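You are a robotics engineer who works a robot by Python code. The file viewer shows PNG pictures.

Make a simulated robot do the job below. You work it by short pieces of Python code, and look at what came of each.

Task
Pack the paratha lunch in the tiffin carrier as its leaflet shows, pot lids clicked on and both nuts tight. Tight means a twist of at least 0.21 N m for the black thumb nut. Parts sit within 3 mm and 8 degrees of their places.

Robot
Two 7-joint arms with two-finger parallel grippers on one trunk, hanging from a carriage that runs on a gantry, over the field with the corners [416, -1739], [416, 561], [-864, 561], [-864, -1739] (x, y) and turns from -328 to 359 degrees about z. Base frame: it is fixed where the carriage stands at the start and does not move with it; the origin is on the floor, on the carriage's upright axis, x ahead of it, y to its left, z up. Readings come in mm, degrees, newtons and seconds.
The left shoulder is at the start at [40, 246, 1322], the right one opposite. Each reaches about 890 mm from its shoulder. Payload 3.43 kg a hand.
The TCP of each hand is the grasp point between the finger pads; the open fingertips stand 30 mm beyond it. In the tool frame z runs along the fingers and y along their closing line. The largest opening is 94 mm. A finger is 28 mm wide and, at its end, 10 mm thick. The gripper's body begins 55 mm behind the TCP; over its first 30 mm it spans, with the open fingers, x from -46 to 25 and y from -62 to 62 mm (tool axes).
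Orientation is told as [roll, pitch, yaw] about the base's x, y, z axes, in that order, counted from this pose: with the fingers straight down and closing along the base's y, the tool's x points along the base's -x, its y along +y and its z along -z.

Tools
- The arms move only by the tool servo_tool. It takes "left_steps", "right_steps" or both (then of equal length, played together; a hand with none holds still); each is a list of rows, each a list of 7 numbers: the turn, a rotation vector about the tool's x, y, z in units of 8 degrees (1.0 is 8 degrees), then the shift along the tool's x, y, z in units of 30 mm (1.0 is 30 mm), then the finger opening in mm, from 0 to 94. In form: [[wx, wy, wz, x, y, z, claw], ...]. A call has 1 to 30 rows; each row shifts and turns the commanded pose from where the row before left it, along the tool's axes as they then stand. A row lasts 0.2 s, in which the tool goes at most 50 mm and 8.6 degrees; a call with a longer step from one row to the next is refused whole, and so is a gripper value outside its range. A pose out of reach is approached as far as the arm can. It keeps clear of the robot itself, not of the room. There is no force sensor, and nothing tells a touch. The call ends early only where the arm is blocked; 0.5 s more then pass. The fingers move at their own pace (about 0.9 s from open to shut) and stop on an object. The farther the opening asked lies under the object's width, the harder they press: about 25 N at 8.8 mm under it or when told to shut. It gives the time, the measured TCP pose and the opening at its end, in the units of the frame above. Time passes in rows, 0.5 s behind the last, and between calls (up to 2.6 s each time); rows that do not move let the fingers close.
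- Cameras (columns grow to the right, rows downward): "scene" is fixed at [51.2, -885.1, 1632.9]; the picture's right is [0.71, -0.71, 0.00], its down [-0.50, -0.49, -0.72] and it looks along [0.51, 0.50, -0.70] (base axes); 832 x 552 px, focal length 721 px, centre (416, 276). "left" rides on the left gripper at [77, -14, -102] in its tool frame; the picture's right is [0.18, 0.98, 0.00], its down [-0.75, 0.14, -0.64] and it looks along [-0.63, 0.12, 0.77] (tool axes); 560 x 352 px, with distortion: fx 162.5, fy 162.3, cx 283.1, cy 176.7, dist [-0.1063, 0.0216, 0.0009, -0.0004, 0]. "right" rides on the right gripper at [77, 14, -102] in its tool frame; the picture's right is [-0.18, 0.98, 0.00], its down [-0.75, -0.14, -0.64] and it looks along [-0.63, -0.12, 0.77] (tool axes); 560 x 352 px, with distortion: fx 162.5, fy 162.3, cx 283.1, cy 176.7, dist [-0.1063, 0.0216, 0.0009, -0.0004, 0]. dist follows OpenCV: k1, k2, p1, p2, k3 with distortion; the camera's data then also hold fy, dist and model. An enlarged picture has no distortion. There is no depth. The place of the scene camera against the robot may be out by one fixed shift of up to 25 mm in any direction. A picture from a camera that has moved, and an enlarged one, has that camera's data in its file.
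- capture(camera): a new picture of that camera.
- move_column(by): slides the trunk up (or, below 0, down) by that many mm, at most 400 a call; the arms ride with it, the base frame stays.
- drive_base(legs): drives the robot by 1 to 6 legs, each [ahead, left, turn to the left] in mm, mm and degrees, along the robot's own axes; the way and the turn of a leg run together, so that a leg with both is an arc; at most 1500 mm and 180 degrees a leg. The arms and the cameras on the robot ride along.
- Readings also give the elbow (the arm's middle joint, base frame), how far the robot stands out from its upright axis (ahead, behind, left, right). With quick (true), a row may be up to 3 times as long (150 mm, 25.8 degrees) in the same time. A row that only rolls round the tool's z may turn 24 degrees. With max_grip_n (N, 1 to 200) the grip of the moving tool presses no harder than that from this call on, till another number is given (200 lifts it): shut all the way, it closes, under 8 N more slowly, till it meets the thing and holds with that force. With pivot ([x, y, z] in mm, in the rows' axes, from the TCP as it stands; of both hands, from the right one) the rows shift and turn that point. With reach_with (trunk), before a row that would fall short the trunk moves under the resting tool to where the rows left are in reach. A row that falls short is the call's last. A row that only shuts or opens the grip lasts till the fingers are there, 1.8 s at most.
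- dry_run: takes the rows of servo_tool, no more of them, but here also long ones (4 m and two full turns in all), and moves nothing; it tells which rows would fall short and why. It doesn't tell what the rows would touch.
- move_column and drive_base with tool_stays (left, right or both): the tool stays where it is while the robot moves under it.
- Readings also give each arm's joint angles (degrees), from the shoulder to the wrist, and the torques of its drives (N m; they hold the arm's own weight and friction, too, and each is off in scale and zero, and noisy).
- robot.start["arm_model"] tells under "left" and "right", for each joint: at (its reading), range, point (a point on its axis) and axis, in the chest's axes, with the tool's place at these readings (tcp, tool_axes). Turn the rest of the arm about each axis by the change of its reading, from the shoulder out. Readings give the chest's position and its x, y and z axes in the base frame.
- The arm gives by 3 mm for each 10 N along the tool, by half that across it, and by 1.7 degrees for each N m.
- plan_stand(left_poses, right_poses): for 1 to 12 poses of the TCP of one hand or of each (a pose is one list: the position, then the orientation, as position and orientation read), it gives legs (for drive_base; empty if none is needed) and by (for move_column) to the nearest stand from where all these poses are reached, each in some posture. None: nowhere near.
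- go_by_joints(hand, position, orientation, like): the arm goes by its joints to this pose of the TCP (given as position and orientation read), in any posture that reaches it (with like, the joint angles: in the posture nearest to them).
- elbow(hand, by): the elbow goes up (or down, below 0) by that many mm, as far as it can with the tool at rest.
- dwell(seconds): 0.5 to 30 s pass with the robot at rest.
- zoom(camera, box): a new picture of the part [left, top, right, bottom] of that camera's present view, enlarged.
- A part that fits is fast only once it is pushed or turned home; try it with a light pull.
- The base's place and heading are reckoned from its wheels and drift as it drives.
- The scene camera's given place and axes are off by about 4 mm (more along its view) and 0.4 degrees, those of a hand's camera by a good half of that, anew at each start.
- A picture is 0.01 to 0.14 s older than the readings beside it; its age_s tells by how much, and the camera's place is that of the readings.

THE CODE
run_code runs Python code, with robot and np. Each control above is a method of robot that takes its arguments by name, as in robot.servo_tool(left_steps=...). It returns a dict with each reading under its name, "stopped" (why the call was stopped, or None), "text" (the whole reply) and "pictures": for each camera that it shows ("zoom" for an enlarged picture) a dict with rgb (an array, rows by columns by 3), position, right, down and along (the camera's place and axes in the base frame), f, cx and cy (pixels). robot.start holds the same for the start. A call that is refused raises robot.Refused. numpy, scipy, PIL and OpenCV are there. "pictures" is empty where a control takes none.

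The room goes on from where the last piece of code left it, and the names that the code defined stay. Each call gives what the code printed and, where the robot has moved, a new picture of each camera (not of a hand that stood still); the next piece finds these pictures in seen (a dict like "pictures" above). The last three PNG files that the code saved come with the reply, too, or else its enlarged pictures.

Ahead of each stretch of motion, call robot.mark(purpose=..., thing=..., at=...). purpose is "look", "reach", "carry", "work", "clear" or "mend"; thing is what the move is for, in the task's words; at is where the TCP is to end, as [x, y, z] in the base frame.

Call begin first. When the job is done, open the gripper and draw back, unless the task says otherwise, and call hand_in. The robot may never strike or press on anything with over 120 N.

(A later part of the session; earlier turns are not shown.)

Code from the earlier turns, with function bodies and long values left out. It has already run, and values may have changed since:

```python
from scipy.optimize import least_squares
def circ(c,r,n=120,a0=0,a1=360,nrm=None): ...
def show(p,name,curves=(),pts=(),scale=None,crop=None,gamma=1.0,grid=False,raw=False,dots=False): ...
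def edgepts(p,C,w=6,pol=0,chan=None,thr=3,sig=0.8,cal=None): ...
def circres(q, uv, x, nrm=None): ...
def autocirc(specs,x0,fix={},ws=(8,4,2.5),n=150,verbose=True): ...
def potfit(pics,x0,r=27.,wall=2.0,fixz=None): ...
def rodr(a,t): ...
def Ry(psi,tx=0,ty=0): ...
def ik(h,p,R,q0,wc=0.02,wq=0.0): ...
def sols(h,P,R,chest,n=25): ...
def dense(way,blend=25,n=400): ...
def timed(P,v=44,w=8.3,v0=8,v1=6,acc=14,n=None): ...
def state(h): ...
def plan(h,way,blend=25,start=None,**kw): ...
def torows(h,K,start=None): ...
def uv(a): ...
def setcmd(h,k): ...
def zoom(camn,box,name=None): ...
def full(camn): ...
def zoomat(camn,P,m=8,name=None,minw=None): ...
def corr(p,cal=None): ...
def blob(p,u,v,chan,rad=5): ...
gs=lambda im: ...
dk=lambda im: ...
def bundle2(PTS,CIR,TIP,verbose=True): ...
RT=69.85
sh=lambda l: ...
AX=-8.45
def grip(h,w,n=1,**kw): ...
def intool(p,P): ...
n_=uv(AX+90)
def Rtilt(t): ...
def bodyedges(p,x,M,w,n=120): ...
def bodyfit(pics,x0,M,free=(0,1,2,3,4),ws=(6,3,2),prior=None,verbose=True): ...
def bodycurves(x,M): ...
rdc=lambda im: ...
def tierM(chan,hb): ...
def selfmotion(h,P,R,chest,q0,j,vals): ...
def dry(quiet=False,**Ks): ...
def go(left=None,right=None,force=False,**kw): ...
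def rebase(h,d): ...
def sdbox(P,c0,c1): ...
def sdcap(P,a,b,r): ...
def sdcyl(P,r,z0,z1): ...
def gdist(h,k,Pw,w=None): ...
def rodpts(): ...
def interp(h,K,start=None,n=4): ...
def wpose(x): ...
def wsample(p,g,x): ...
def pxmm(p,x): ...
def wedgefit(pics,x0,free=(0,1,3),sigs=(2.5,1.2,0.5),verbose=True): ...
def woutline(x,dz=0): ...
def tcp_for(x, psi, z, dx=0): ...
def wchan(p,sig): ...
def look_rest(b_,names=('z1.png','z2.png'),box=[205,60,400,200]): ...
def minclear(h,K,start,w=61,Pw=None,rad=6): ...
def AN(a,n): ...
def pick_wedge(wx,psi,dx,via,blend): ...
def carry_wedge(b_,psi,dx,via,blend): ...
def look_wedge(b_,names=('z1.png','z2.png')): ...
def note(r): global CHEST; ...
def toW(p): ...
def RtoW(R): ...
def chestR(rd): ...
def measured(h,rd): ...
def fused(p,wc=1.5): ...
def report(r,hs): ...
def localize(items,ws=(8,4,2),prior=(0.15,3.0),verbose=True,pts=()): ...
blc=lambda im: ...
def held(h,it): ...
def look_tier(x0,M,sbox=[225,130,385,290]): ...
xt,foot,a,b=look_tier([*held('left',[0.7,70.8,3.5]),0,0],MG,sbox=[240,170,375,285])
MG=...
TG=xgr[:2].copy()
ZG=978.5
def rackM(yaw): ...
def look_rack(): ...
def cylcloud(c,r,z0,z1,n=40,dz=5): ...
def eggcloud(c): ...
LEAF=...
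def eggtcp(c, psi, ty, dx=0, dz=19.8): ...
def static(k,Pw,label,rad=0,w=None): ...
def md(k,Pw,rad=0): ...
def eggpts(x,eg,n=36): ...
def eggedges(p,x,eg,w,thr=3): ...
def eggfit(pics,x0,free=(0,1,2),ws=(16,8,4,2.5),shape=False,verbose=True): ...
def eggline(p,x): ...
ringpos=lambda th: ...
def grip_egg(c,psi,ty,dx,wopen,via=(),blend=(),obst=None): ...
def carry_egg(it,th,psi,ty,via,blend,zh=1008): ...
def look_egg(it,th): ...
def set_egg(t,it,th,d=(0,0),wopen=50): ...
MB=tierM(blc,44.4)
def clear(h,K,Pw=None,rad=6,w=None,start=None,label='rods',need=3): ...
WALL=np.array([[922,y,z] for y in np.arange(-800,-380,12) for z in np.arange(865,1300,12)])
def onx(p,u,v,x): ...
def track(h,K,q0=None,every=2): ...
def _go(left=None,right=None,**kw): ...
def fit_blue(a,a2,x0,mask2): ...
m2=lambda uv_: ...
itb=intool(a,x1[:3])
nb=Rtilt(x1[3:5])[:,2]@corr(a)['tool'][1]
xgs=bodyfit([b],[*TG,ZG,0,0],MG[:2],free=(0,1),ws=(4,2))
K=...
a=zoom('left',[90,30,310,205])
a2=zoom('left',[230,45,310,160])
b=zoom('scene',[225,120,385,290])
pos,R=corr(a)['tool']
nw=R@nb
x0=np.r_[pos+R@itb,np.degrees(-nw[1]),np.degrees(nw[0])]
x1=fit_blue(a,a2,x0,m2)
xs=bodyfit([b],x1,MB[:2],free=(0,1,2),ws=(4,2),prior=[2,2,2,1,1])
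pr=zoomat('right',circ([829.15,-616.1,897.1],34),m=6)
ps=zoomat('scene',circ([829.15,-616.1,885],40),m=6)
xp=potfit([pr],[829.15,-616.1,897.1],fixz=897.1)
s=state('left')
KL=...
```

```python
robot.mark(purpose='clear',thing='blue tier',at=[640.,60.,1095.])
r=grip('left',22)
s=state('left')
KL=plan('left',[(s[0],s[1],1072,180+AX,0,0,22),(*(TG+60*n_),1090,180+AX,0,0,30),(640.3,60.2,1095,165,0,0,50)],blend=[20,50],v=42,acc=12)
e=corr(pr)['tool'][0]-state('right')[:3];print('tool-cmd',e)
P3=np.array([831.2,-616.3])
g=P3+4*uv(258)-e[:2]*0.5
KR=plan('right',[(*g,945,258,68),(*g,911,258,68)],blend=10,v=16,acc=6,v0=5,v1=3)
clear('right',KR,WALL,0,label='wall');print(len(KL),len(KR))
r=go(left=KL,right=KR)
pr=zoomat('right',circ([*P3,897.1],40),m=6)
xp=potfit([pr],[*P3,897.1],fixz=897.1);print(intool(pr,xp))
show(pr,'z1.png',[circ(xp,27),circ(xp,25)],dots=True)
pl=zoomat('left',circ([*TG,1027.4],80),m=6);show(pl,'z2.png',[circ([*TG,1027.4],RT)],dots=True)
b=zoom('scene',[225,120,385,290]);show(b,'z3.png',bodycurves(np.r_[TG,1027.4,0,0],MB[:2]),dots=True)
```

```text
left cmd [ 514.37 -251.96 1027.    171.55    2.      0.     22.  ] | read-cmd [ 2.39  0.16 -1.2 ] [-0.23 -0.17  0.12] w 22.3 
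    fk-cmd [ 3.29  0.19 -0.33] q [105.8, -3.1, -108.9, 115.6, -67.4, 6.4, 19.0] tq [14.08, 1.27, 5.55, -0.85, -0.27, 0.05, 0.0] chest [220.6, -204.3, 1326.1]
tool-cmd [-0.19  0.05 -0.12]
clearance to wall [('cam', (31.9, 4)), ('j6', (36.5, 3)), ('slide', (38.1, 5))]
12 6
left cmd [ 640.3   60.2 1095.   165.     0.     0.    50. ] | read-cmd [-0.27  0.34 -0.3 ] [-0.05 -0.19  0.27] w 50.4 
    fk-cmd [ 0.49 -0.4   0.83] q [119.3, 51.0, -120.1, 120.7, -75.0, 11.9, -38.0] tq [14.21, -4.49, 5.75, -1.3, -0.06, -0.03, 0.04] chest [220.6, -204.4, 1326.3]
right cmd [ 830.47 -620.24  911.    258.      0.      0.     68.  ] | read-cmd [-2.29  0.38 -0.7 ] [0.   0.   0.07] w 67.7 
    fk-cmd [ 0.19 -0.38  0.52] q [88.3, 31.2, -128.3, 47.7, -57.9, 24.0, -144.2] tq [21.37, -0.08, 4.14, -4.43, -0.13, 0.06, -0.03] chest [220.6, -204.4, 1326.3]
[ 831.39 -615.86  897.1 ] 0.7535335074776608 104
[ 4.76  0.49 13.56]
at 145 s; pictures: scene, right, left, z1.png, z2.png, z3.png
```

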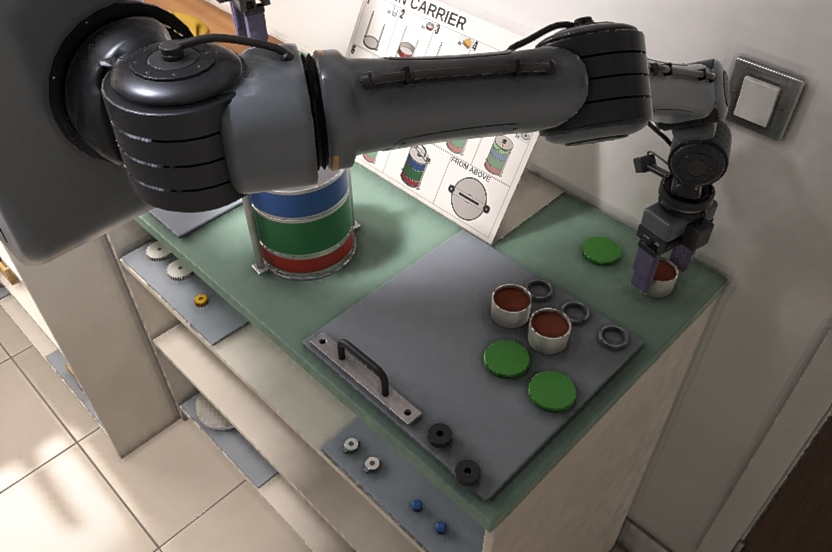

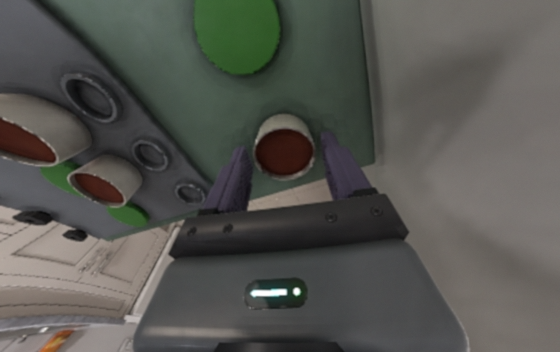

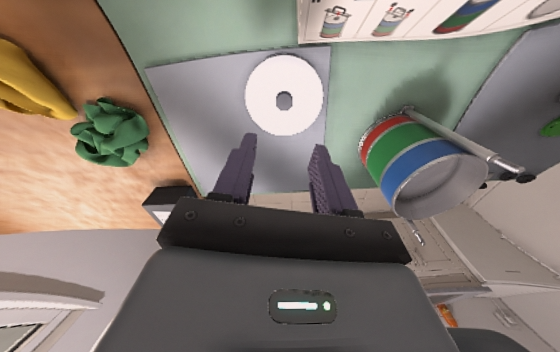

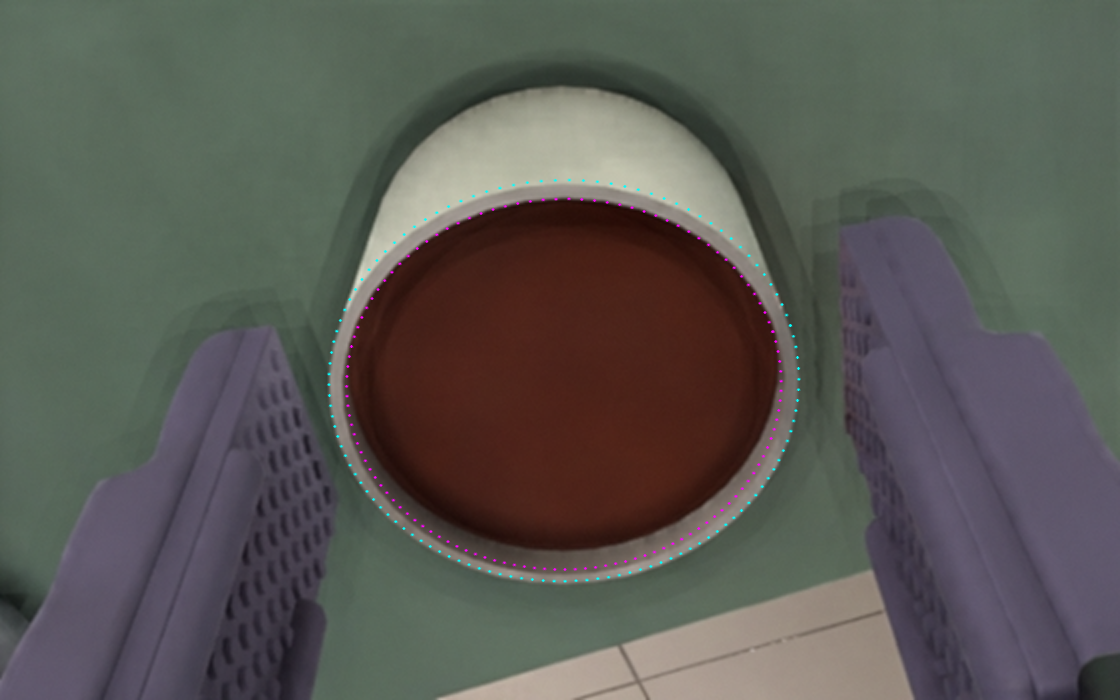

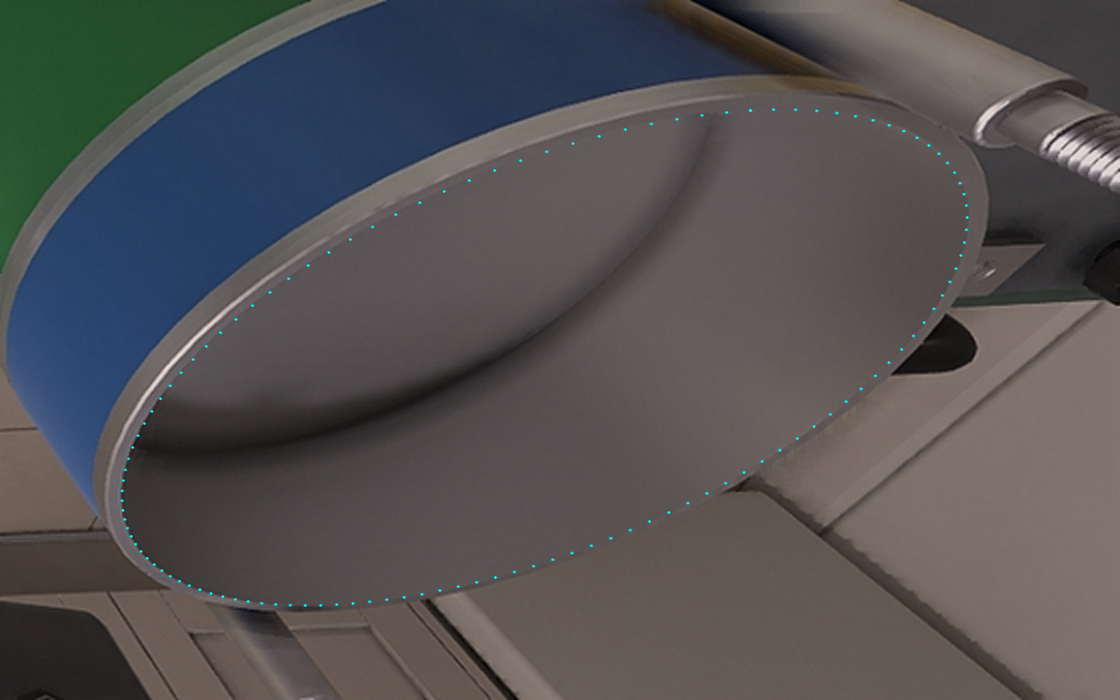

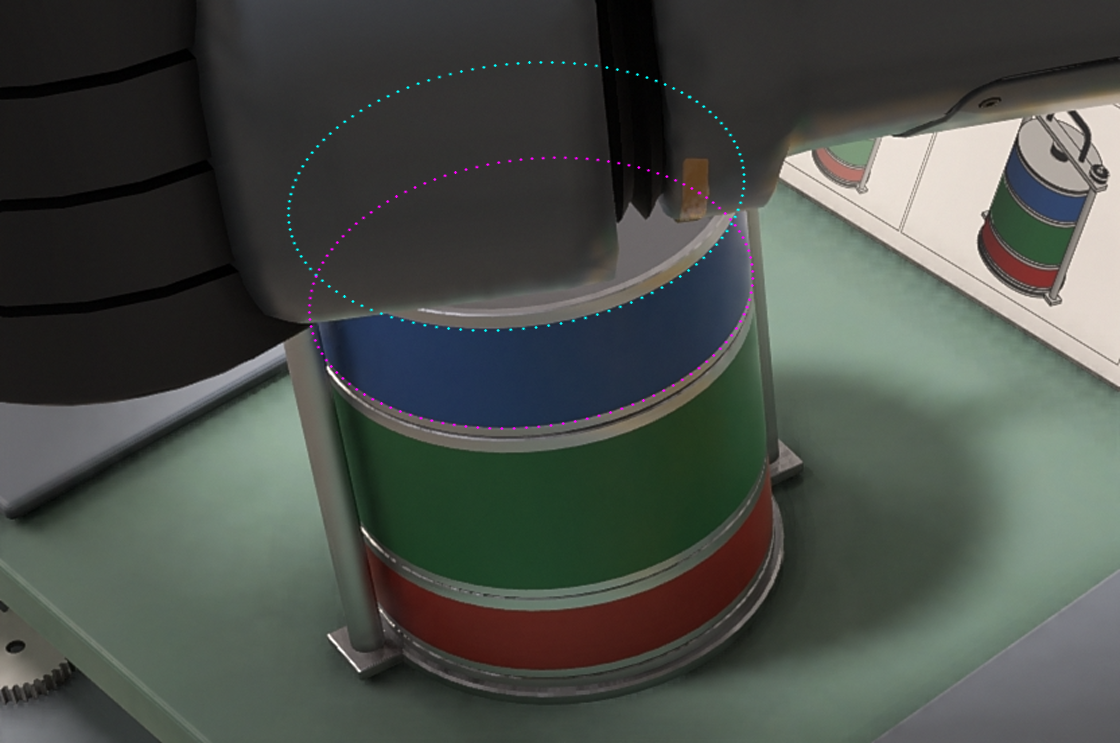

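```python
robot.mark(purpose='reach',thing='sauce pot',at=[830.5,-620.,911.])
r=grip('right',0,max_grip_n=14)
pr=zoom('right',[240,105,330,195])
xp=potfit([pr],[*P3,897.1]);print(intool(pr,xp))
xp=potfit([pr],[*P3,897.1],fixz=897.1);itp=intool(pr,xp);print(itp)
show(pr,'z1.png',[circ(xp,27),circ(xp,25)],dots=True)
MBL=[dict(z=-5.2,r=73.2,side='near',chan=blc,pol=-1,thr=3),dict(z=-44.4,r=73.2,side='near',chan=blc,pol=1,thr=3)]
pl=zoom('left',[355,105,500,225])
xb=bodyfit([pl],[*TG,1027.4,0,0],MB[:2]+[dict(z=0,r=73.1,side='far',pol=0,thr=1.5)],free=(0,1,2),ws=(5,3,2))
xb2=bodyfit([pl,b],[*TG,1027.4,0,0],{'left':MB[:2]+[dict(z=0,r=73.1,side='far',pol=0,thr=1.5)],'scene':MB[:2]},free=(0,1,2),ws=(5,3,2))
show(pl,'z2.png',bodycurves(xb,MB)+[circ(xb[:3],73.1)],dots=True)
```

```text
right cmd [ 830.47 -620.24  911.    258.      0.      0.      0.  ] | read-cmd [-2.29  0.48 -0.8 ] [0.12 0.08 0.07] w 53.6 
    fk-cmd [0.06 0.07 0.48] q [88.3, 31.2, -128.3, 47.7, -57.9, 24.1, -144.2] tq [21.86, 0.56, 4.11, -4.6, -0.04, 0.05, -0.01] chest [220.6, -204.3, 1326.3]
[ 831.64 -615.36  898.05] 0.1964486942865869 97
[ 5.17  0.69 12.56]
[ 831.59 -615.84  897.1 ] 0.6700001424668733 98
[ 4.69  0.74 13.51]
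[ 525.17 -182.33 1027.18    0.      0.  ] [(42, 0.47), (44, 0.38), (34, 0.13)]
[ 525.15 -182.18 1027.24    0.      0.  ] [(41, 0.49), (44, 0.34), (34, 0.12), (35, 0.11), (43, 0.16)]
at 146 s; pictures: scene, right, z1.png, z2.png
```

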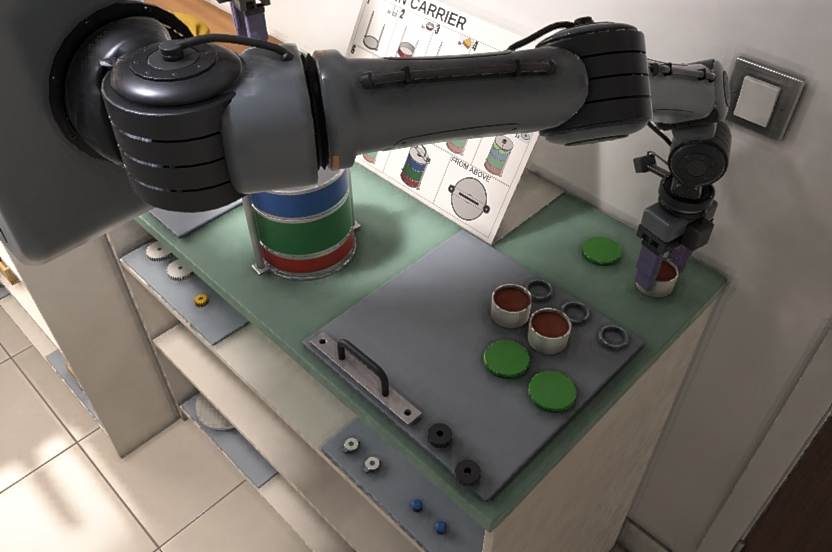

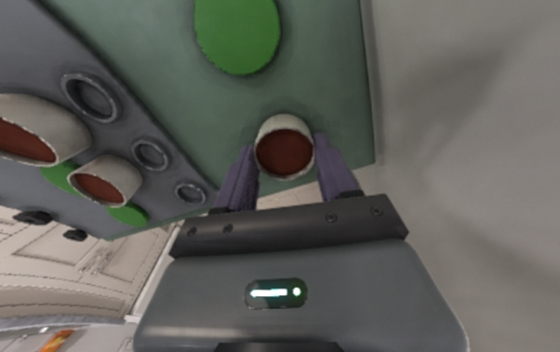

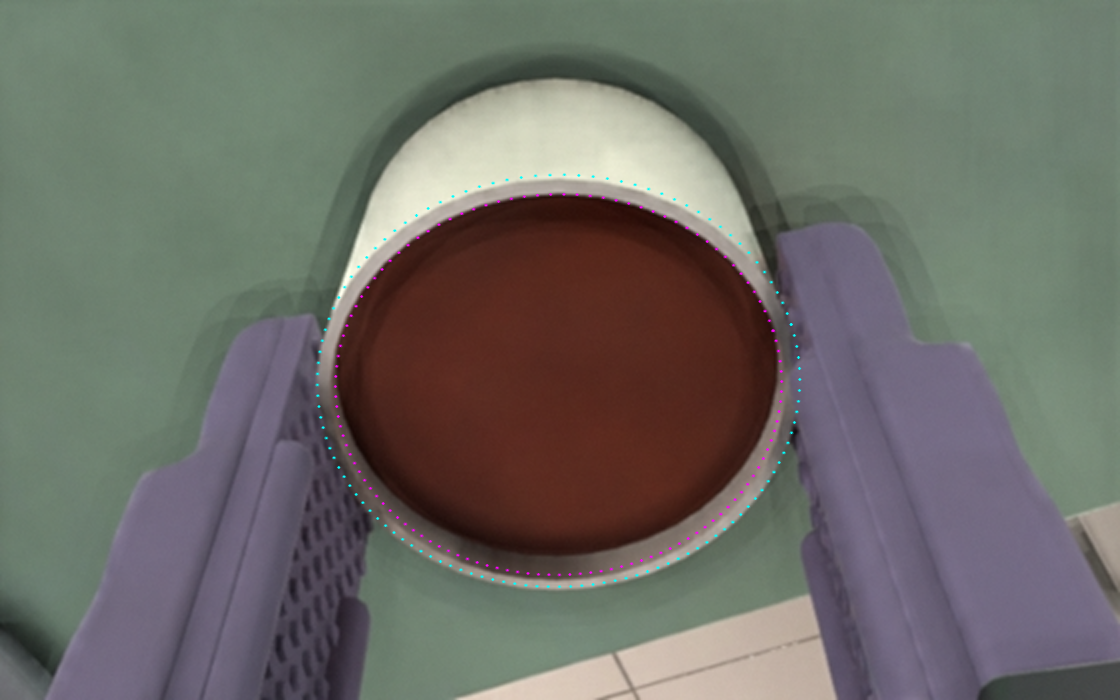

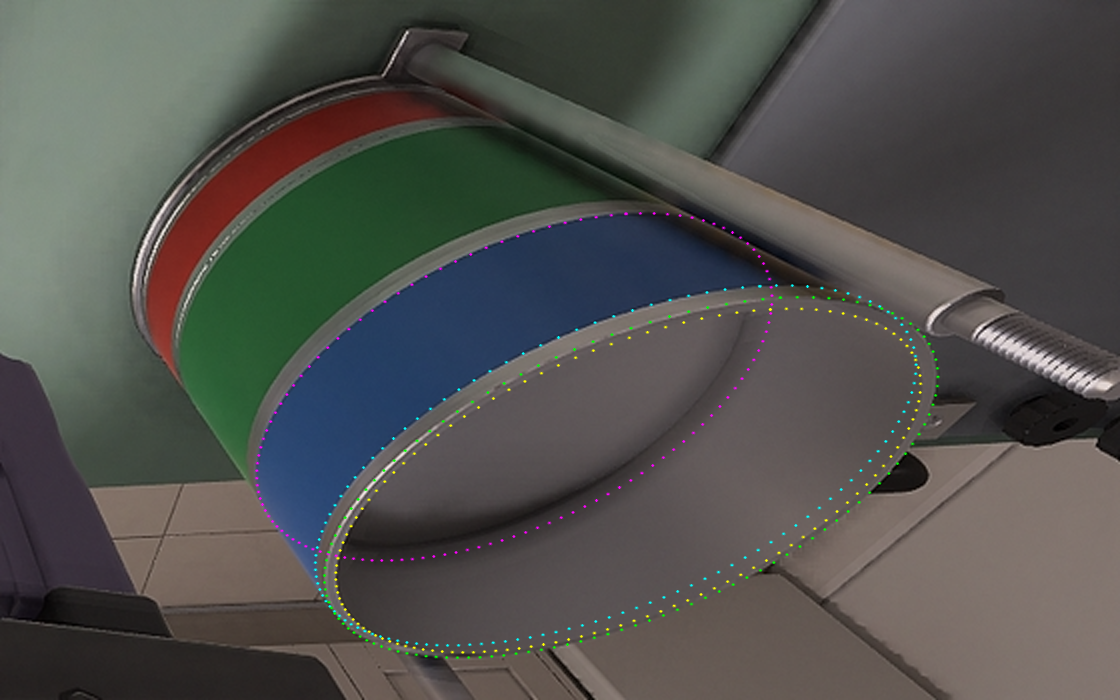

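```python
TB=np.array([525.15,-182.25]);ZB=1027.2
xf=bodyfit([pl],[*TB,978.8,0,0],[dict(z=0,r=69.85,side=(140,220),pol=0,thr=0.5,sig=1.5)],free=(2,),ws=(8,4))
itp=np.array([5.0,0.4,13.0])
TH=[AX+90,AX-30,AX+210];SPOT=[TB+37.3*uv(t) for t in TH]
def tcp_for(P,it,psi,tx=0,ty=0): return np.asarray(P,float)-Ry(psi,tx,ty)@np.asarray(it)
psi=TH[0]+180
t=tcp_for([*SPOT[0],978.8+34+7],itp,psi);print(t)
s=state('right')
K=plan('right',[(s[0]-4,s[1]+4,975,258,0),(640,-420,1092,psi,0),(*(t[:2]-70*n_),1096,psi,0),(t[0],t[1],1096,psi,0),(*t,psi,0)],blend=[45,60,40,22],v=32,acc=6,v0=5,v1=3)
print(np.round(K).astype(int))
clear('right',K,w=54);clear('right',K,LEAF,0,w=54,label='leaflet');clear('right',K,WALL,0,w=54,label='wall')
RIMB=circ([*TB,ZB],71.5,120)
clear('right',K,RIMB,1.7,w=54,label='rim')
def potclear(K,it,r=27,h=34,obst=None,hand='right'):
    obst=np.vstack([RIMB,rodpts()]) if obst is None else obst;best=1e9
    for k in interp(hand,K,None):
        c=k[:3]+Ry(*k[3:6])@it;dr=np.hypot(*(obst[:,:2]-c[:2]).T)-r;dz=np.maximum(obst[:,2]-c[2],c[2]-h-obst[:,2])
        d=np.where((dr>0)&(dz>0),np.hypot(dr,dz),np.maximum(dr,dz)).min()
        if d<best: best,at=d,c
    print('load clearance',round(best,1),np.round(at));return best
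potclear(K,itp);print(dry(right=K));track('right',K,every=3)
```

```text
[ 525.15 -182.25  977.84    0.      0.  ] [(25, 1.93)]
[ 529.5  -150.24 1032.8 ]
[[ 830 -620  919  258    0    0    0]
 [ 829 -619  932  258    0    0    0]
 [ 826 -616  950  258    0    0    0]
 [ 818 -608  972  258    0    0    0]
 [ 802 -591  990  258    0    0    0]
 [ 783 -570 1002  259    0    0    0]
 [ 763 -550 1015  259    0    0    0]
 [ 744 -529 1027  260    0    0    0]
 [ 724 -508 1039  260    0    0    0]
 [ 704 -488 1052  260    0    0    0]
 [ 685 -467 1064  261    0    0    0]
 [ 665 -446 1076  261    0    0    0]
 [ 647 -423 1084  261    0    0    0]
 [ 629 -399 1090  261    0    0    0]
 [ 612 -373 1093  262    0    0    0]
 [ 596 -347 1093  262    0    0    0]
 [ 580 -320 1094  262    0    0    0]
 [ 564 -293 1095  262    0    0    0]
 [ 548 -267 1095  262    0    0    0]
 [ 532 -240 1096  262    0    0    0]
 [ 524 -211 1096  262    0    0    0]
 [ 525 -180 1096  262    0    0    0]
 [ 529 -154 1089  262    0    0    0]
 [ 530 -150 1067  262    0    0    0]
 [ 530 -150 1050  262    0    0    0]
 [ 530 -150 1039  262    0    0    0]
 [ 530 -150 1033  262    0    0    0]]
clearance to rods [('body', (33.9, 26)), ('tip', (36.0, 21)), ('finger', (37.1, 23))]
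clearance to leaflet [('cam', (83.1, 6)), ('boom', (108.0, 6)), ('cable', (110.6, 6))]
clearance to wall [('cam', (32.2, 0)), ('j6', (36.7, 0)), ('body', (38.6, 0))]
clearance to rim [('finger', (6.8, 26)), ('tip', (10.0, 26)), ('slide', (58.9, 26))]
load clearance 7.2 [ 531. -145. 1054.]
every row is in reach
True
[830, -620, 919, 258] [88, 33, -124, 48, -62, 21, -147] 0 22
[818, -608, 972, 258] [96, 37, -124, 60, -65, 18, -143] 0 19
[763, -550, 1015, 259] [105, 44, -123, 86, -68, 12, -129] 0 16
[704, -488, 1052, 260] [113, 45, -124, 105, -69, 11, -114] 0 15
[647, -423, 1084, 261] [120, 41, -124, 119, -68, 13, -97] 0 16
[596, -347, 1093, 262] [121, 32, -119, 128, -65, 14, -79] 0 16
[548, -267, 1095, 262] [121, 18, -114, 130, -61, 14, -62] 0 14
[525, -180, 1096, 262] [121, 3, -109, 122, -59, 17, -53] 0 22
[530, -150, 1050, 262] [113, -3, -111, 115, -60, 12, -54] 0 20
[530, -150, 1033, 262] [110, -4, -112, 114, -61, 9, -55] 0 19
at 146 s; pictures: scene
```

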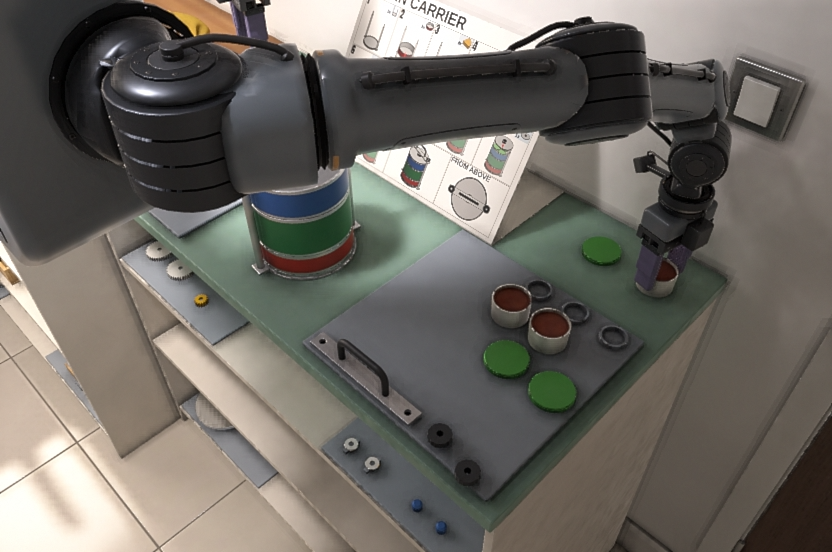

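```python
K=plan('right',[(s[0]-4,s[1]+4,975,258,0),(640,-420,1092,psi,0),(*(t[:2]-110*n_),1098,psi,0),(t[0],t[1],1098,psi,0),(*t,psi,0)],blend=[45,60,40,48],v=32,acc=5,v0=5,v1=3)
print(np.round(K[-10:]).astype(int));potclear(K,itp);clear('right',K,w=54)
robot.mark(purpose='carry',thing='sauce pot',at=[float(t[0]),float(t[1]),1025.8])
r=go(right=K)
def look_pot(spot,it,zr=None):
    global pr,pt,pl,xp,xt
    pr=zoom('right',[240,105,330,195]);pt=zoomat('right',circ([*TB,ZB],76),m=4);pl=zoom('left',[385,135,500,225])
    xp=potfit([pr],held('right',it));print('in tool',intool(pr,xp))
    xt=bodyfit([pt],[*TB,ZB,0,0],[dict(z=0,r=RT,side='all',pol=1,thr=2),dict(z=0,r=73.1,side='all',pol=0,thr=3)],free=(0,1,2),ws=(5,3,2))
    d=xp[:2]-xt[:2]-(spot-TB);print('pot - place (right cam)',d,'height over rim',xp[2]-xt[2])
    show(pt,'z1.png',[circ(xp,27),circ(xt[:3],RT),circ(xt[:3],73.1)],dots=True)
    show(pl,'z2.png',[circ(xp,27),circ([*TB,ZB],RT)],dots=True)
    return d
d=look_pot(SPOT[0],itp)
```

```text
[[ 545 -299 1097  262    0    0    0]
 [ 527 -273 1097  262    0    0    0]
 [ 518 -242 1098  262    0    0    0]
 [ 521 -210 1098  262    0    0    0]
 [ 525 -180 1096  262    0    0    0]
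 [ 528 -159 1083  262    0    0    0]
 [ 529 -151 1064  262    0    0    0]
 [ 530 -150 1049  262    0    0    0]
 [ 530 -150 1038  262    0    0    0]
 [ 530 -150 1033  262    0    0    0]]
load clearance 7.2 [ 531. -145. 1036.]
clearance to rods [('body', (33.9, 26)), ('finger', (35.2, 23)), ('tip', (38.2, 22))]
right cmd [ 529.5  -150.24 1032.8   261.55    0.      0.      0.  ] | read-cmd [-1.48 -0.76 -0.1 ] [ 0.17 -0.23  0.02] w 53.6 
    fk-cmd [-0.43 -1.67  0.75] q [107.4, -2.4, -109.4, 114.3, -64.7, 7.7, -56.3] tq [15.17, 3.13, 7.3, -1.98, -0.09, -0.01, 0.05] chest [220.6, -204.4, 1326.1]
[ 530.55 -145.7  1020.08] 0.14330252631746312 53
in tool [ 5.27  0.72 12.49]
[ 526.23 -182.33 1025.56    0.      0.  ] [(56, 0.28), (55, 0.27)]
pot - place (right cam) [-1.16 -0.26] height over rim -5.479624586153932
at 152 s; pictures: scene, right, z1.png, z2.png
```

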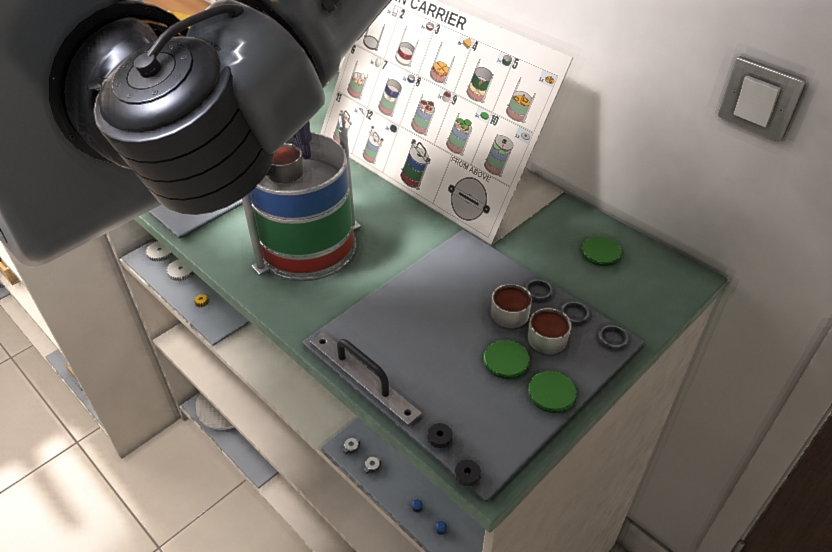

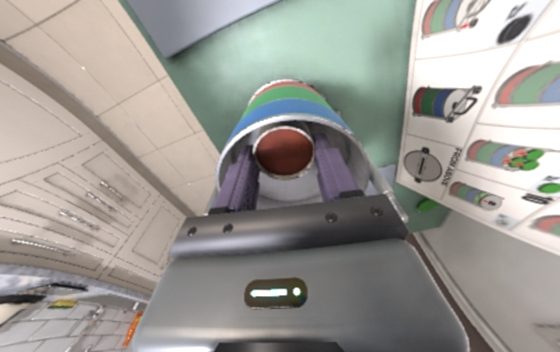

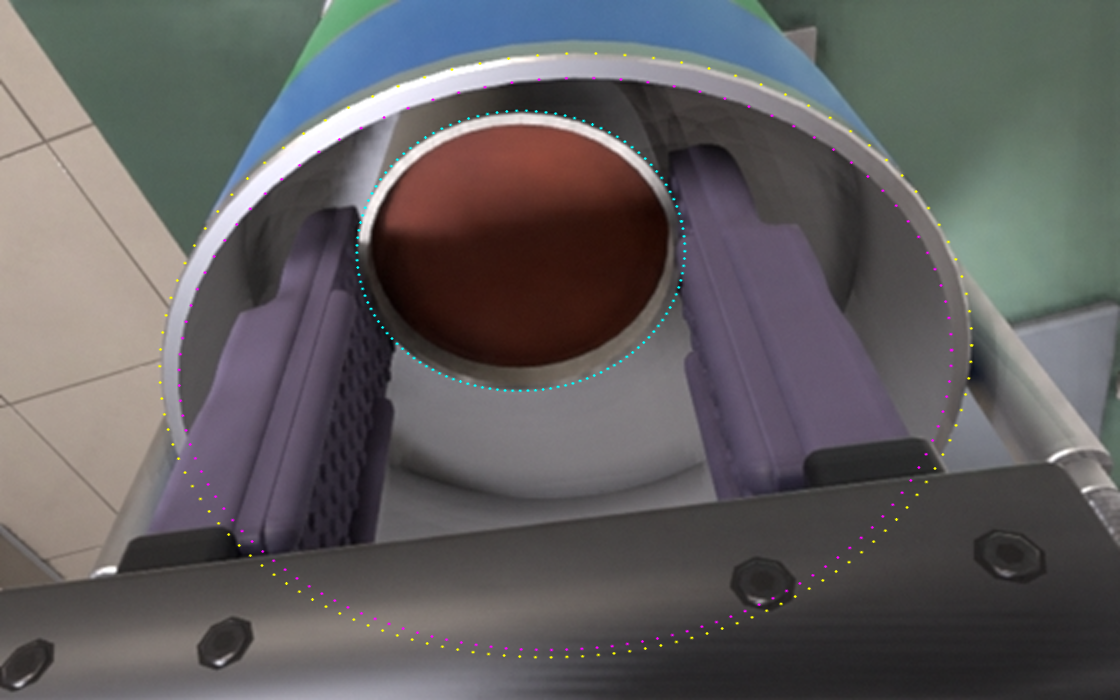

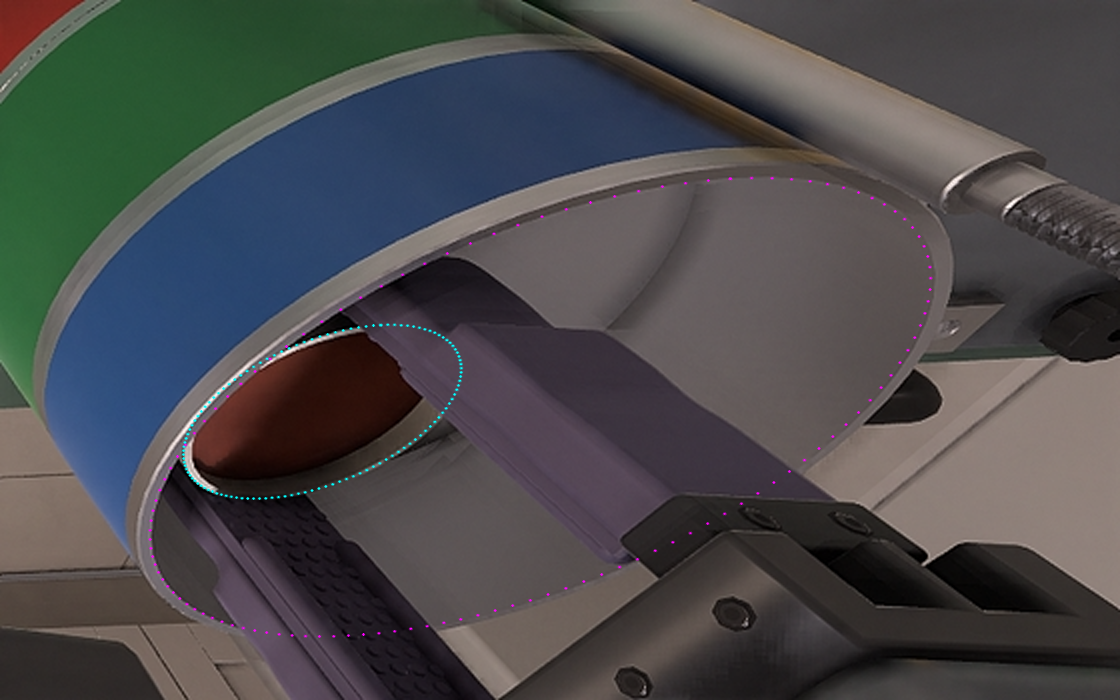

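```python
b=zoom('scene',[245,120,365,215])
xs=potfit([b],xp,fixz=xp[2]);xs2=potfit([b,pl],xp)
xts=bodyfit([b],[*TB,ZB,0,0],MB[:2],free=(0,1),ws=(4,2))
print(xs[:2]-SPOT[0],xs2[:2]-SPOT[0])
show(b,'z1.png',[circ(xp,27),circ(xp-[0,0,34],27),circ([*TB,ZB],RT),circ([*TB,978.8],RT)],dots=True,gamma=0.7)
```

```text
[ 530.24 -146.11 1020.08] 0.3733266703751006 7
[ 530.35 -145.93 1019.92] 0.6397204779543584 70
[ 525.21 -182.19 1027.2     0.      0.  ] [(39, 0.17), (26, 0.34)]
[-0.4  -0.76] [-0.28 -0.58]
at 152 s; pictures: z1.png
```

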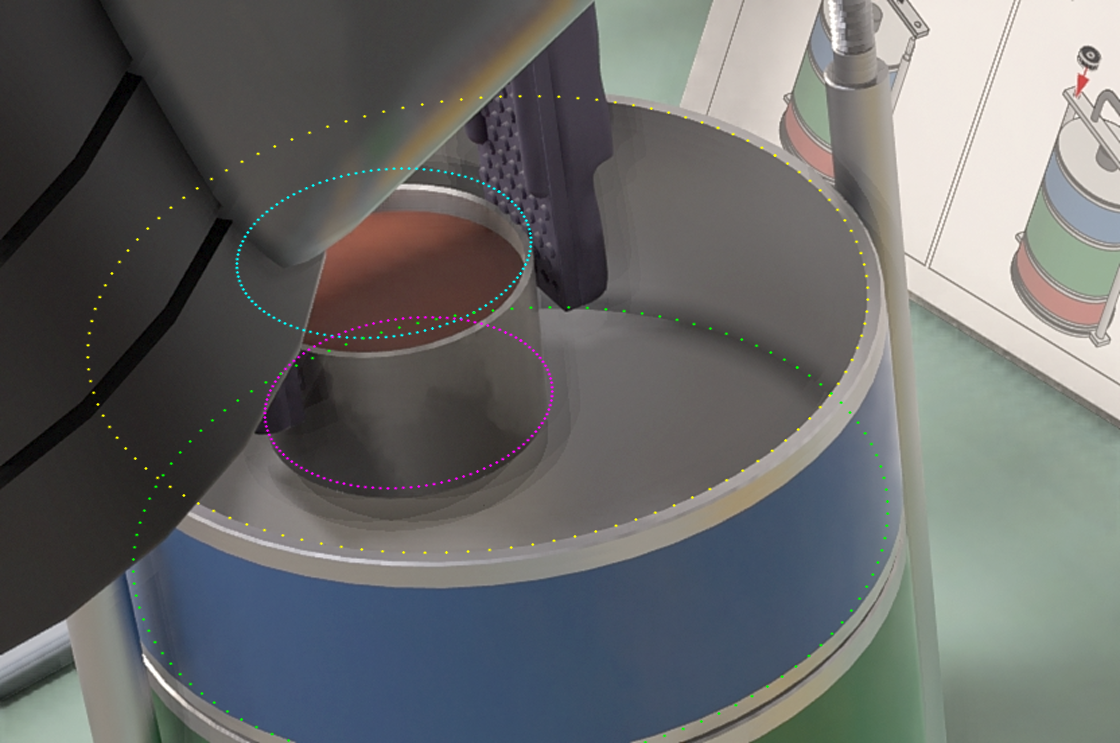

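```python
b=zoom('scene',[255,135,330,190]);pl2=zoom('left',[395,155,455,205])
show(b,'z1.png',[circ(xp,27),circ(xp-[0,0,34],27)],dots=True,gamma=0.7,grid=50)
show(pl2,'z2.png',[circ(xp,27),circ(xp,25)],dots=True,gamma=0.7,grid=50)
show(pr,'z3.png',[circ(xp,27),circ(xp,25)],dots=True,gamma=0.7,grid=50)
```

```text
at 152 s; pictures: z1.png, z2.png, z3.png
```

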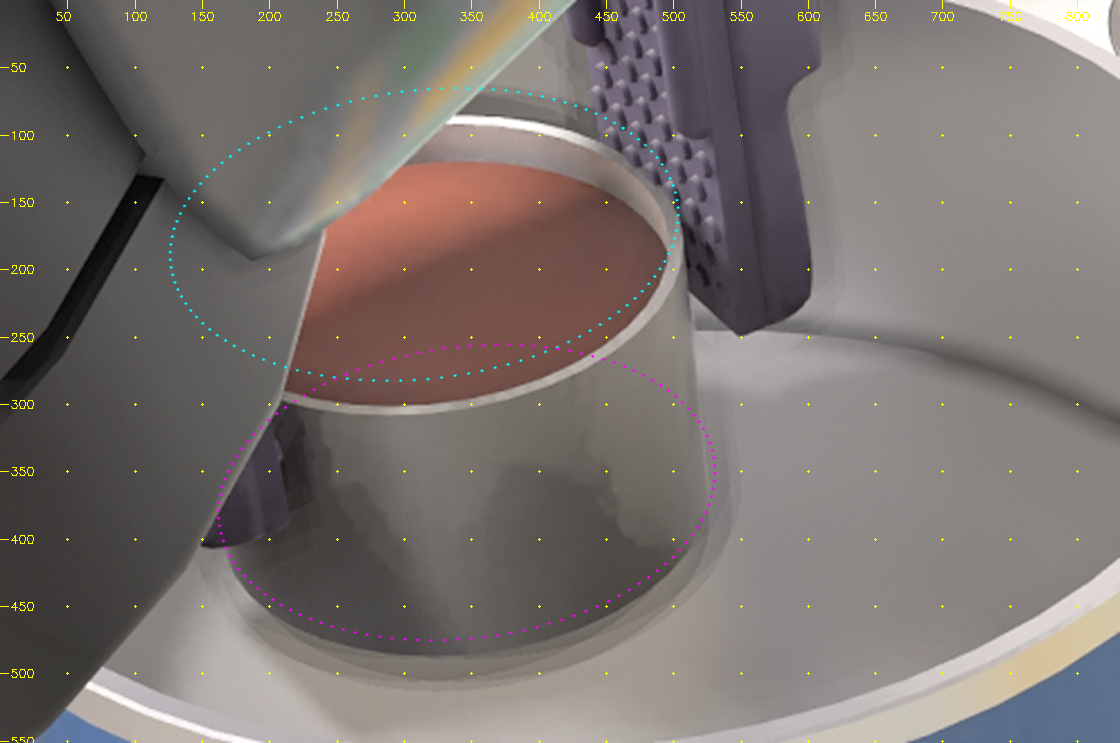

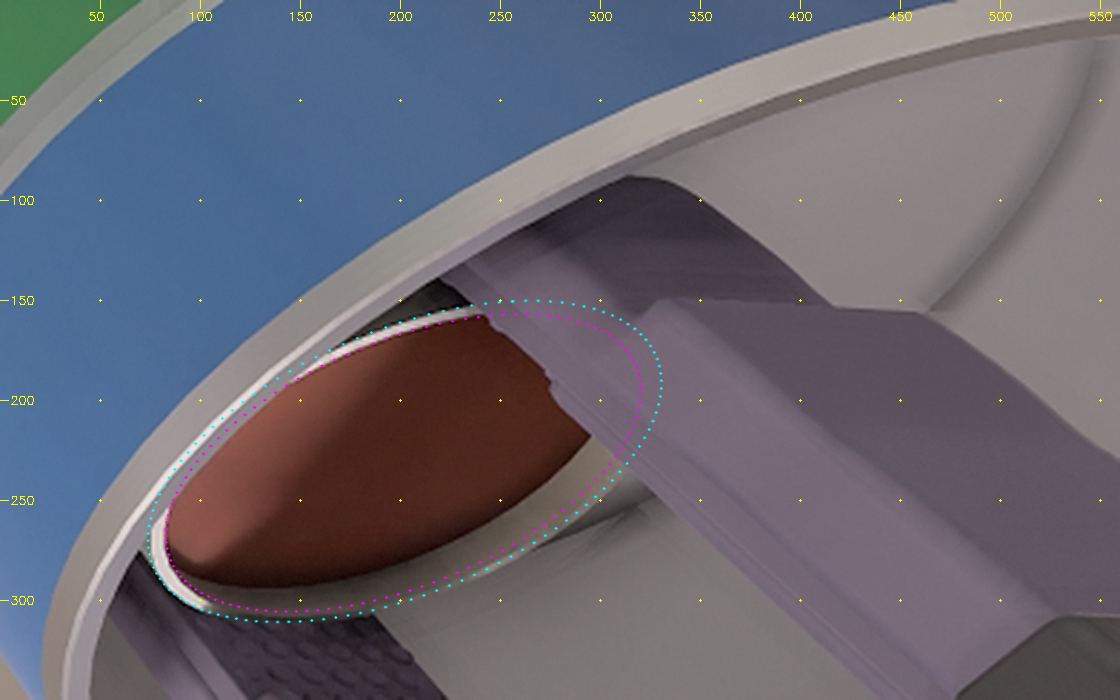

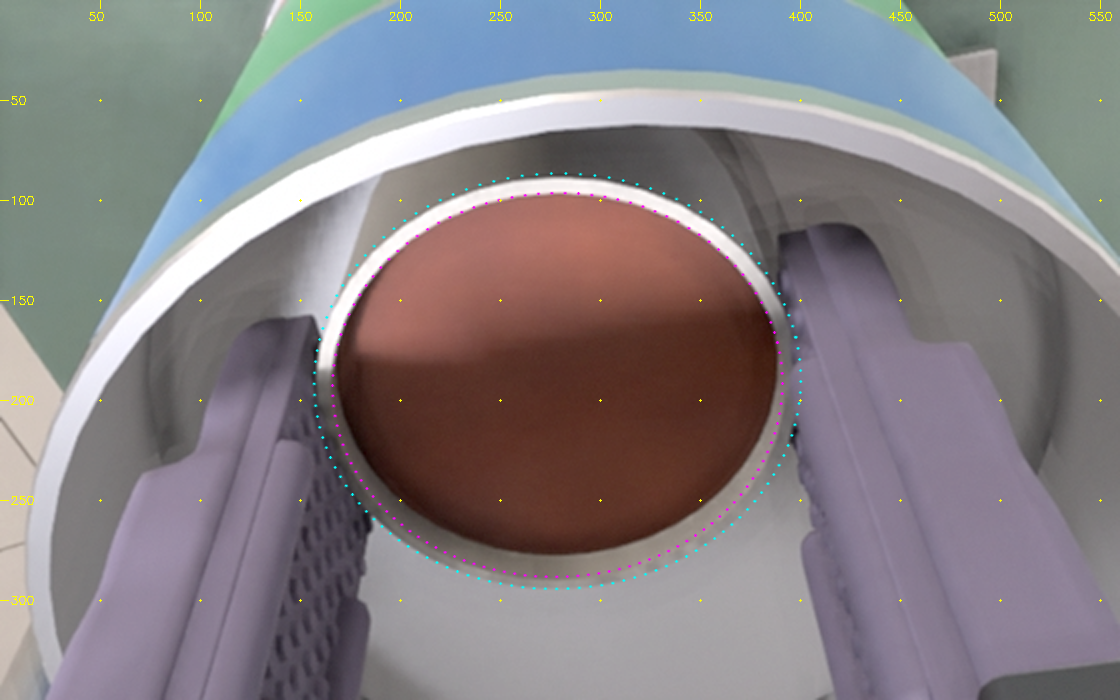

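```python
def edgesel(p,c,r,pol,rng,w,thr=2,chan=None,mask=None):
    C=circ(c,r,180);idx,uv_,N=edgepts(p,C,w,pol,chan,thr);ang=np.linspace(0,360,180)[idx]
    o_=corr(p)['position'];az=np.degrees(np.arctan2(o_[1]-c[1],o_[0]-c[0]))
    k=((ang-az-rng[0])%360)<=((rng[1]-rng[0])%360)
    if mask is not None: k&=mask(uv_)
    return uv_[k]
x=np.array([529.8,-147.5,1017.8,27.5,25.8])
for w in (7,4,3):
    c=x[:3]
    E=[(corr(b),edgesel(b,c,x[3],-1,(100,260),w,2,mask=lambda u:u[:,0]>345),3),(corr(b),edgesel(b,c,x[4],1,(-70,70),w,2,mask=lambda u:u[:,0]>225),4),(corr(b),edgesel(b,c,x[3],-1,(-50,50),w,2,mask=lambda u:u[:,0]>225),3),
       (corr(pr),edgesel(pr,c,x[4],1,(-75,75),w/2),4),(corr(pr),edgesel(pr,c,x[3],-1,(-70,50),w/2,3),3),(corr(pr),edgesel(pr,c,x[3],1,(130,230),w/2,2),3),
       (corr(pl2),edgesel(pl2,c,x[4],1,(-80,80),w/2,3,mask=lambda u:u[:,0]<235),4),(corr(pl2),edgesel(pl2,c,x[3],-1,(100,260),w/2,1.5,mask=lambda u:u[:,0]<190),3)]
    f=lambda y,sep=False:(lambda r:r if sep else np.concatenate(r))([circres(q,u,[*y[:3],y[k]]) if len(u) else np.zeros(0) for q,u,k in E])
    s=least_squares(f,x,loss='cauchy',f_scale=0.8);x=s.x
print(x,[(len(r),round(float(np.median(r)),2) if len(r) else 0) for r in f(x,True)]);print(intool(pr,x[:3]),x[:2]-SPOT[0])
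xbot=autocirc([(b,dict(pol=1,thr=1,rng=[(-135-70,-135+70)]))],[x[0],x[1],x[2]-34,26],fix={0:x[0],1:x[1],2:x[2]-34},ws=(8,4))
show(b,'z1.png',[circ(x[:3],x[3]),circ(x[:3],x[4]),circ(xbot[:3],xbot[3])],dots=True,gamma=0.7,grid=50)
show(pl2,'z2.png',[circ(x[:3],x[3]),circ(x[:3],x[4])],dots=True,gamma=0.7,grid=50)
show(pr,'z3.png',[circ(x[:3],x[3]),circ(x[:3],x[4])],dots=True,gamma=0.7,grid=50)
```

```text
[ 529.91 -147.55 1017.34   27.35   25.73] [(25, -1.22), (42, -0.46), (38, -0.27), (76, 0.08), (59, 0.04), (48, 0.17), (19, -0.36), (0, 0)]
[ 3.33  0.35 15.23] [-0.72 -2.2 ]
[ 529.91 -147.55  983.34   24.83] [(31, 1.83)]
at 152 s; pictures: z1.png, z2.png, z3.png
```

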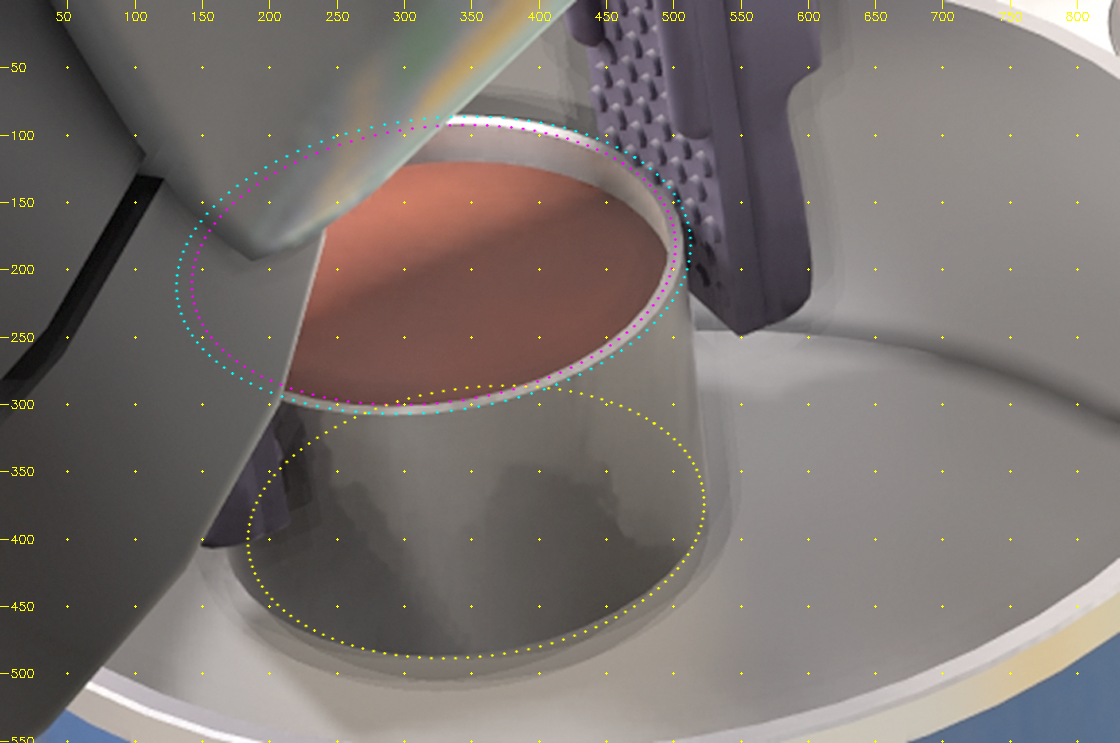

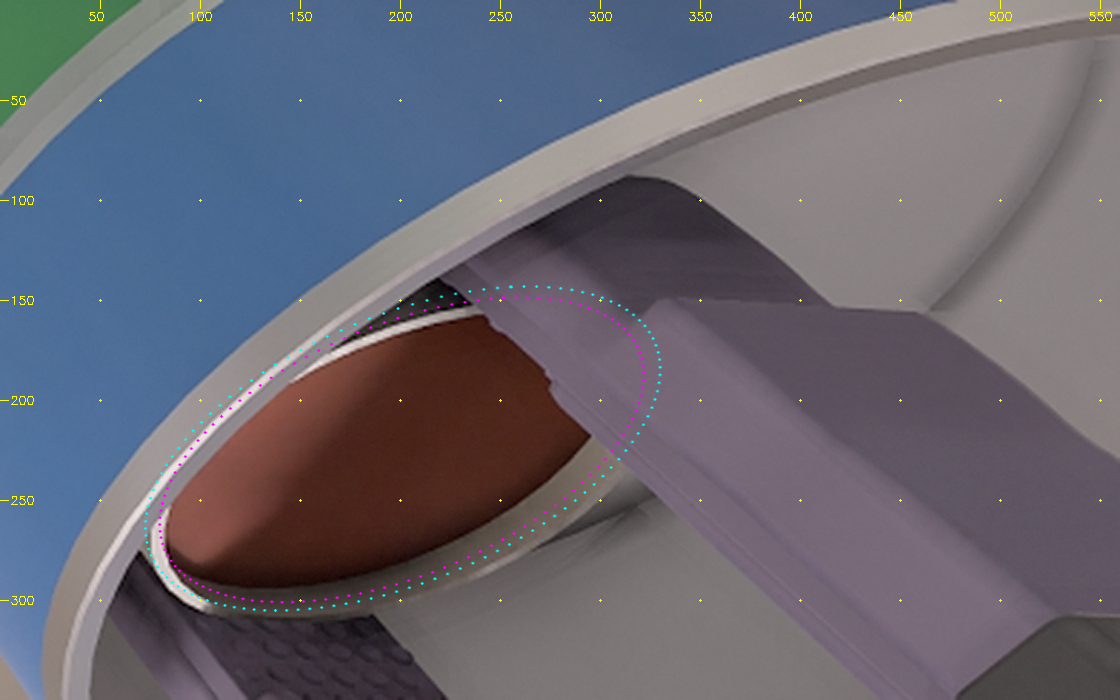

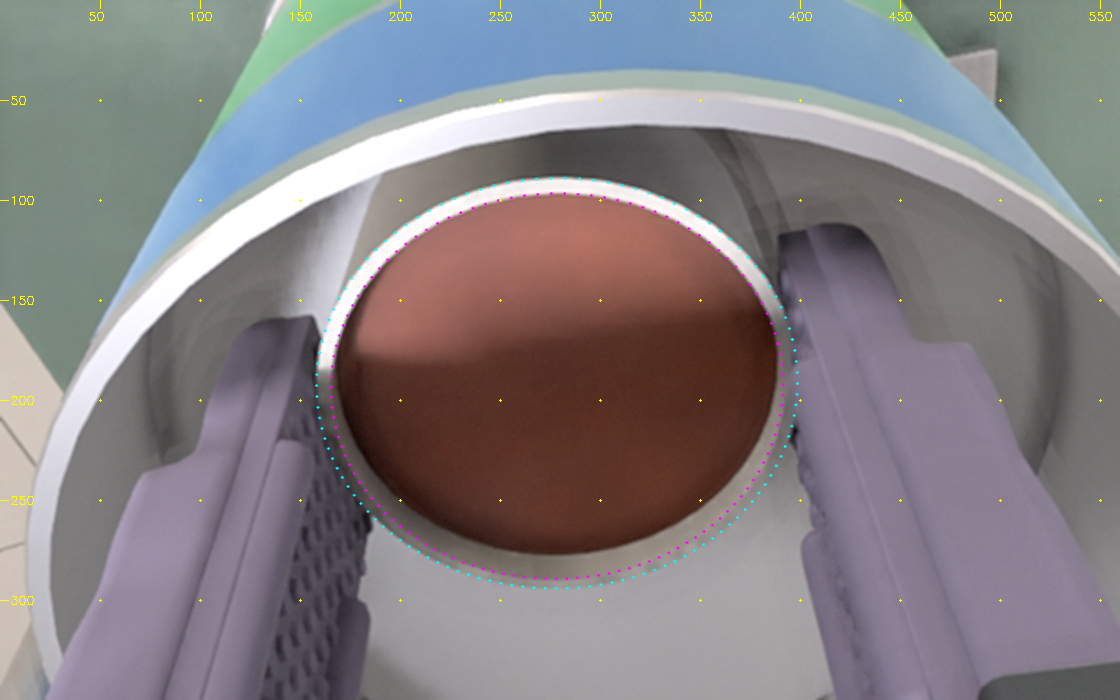

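```python
x=np.array([528.8,-148.3,1018.8,27.,25.4])
for w in (7,4,3):
    c=x[:3]
    E=[(corr(b),edgesel(b,c,x[3],-1,(100,260),w,2,mask=lambda u:u[:,0]>345),3),(corr(b),edgesel(b,c,x[4],1,(-70,70),w,2,mask=lambda u:u[:,0]>225),4),(corr(b),edgesel(b,c,x[3],-1,(-50,50),w,2,mask=lambda u:u[:,0]>225),3),
       (corr(pl2),edgesel(pl2,c,x[4],1,(-100,100),w/2+1,3,mask=lambda u:(u[:,0]<235)&((u[:,0]>160)|(u[:,1]>260))),4),(corr(pl2),edgesel(pl2,c,x[3],-1,(0,359),w/2+1,3,mask=lambda u:(u[:,0]<235)&((u[:,0]>165)&(u[:,1]<200)|(u[:,1]>265)&(u[:,0]<105))),3)]
    f=lambda y,sep=False:(lambda r:r if sep else np.concatenate(r))([circres(q,u,[*y[:3],y[k]]) if len(u) else np.zeros(0) for q,u,k in E])
    s=least_squares(f,x,loss='cauchy',f_scale=0.8);x=s.x
print(x,[(len(r),round(float(np.median(r)),2) if len(r) else 0) for r in f(x,True)]);print(intool(pr,x[:3]),x[:2]-SPOT[0])
show(b,'z1.png',[circ(x[:3],x[3]),circ(x[:3],x[4]),circ(x[:3]-[0,0,34],x[3])],dots=True,gamma=0.7,grid=50)
show(pl2,'z2.png',[circ(x[:3],x[3]),circ(x[:3],x[4])],dots=True,gamma=0.7,grid=50)
```

```text
[ 528.44 -148.2  1018.34   27.41   25.85] [(32, 0.11), (52, -0.02), (41, -0.0), (39, 0.0), (38, 0.1)]
[ 2.48 -1.   14.22] [-2.19 -2.84]
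at 152 s; pictures: z1.png, z2.png
```

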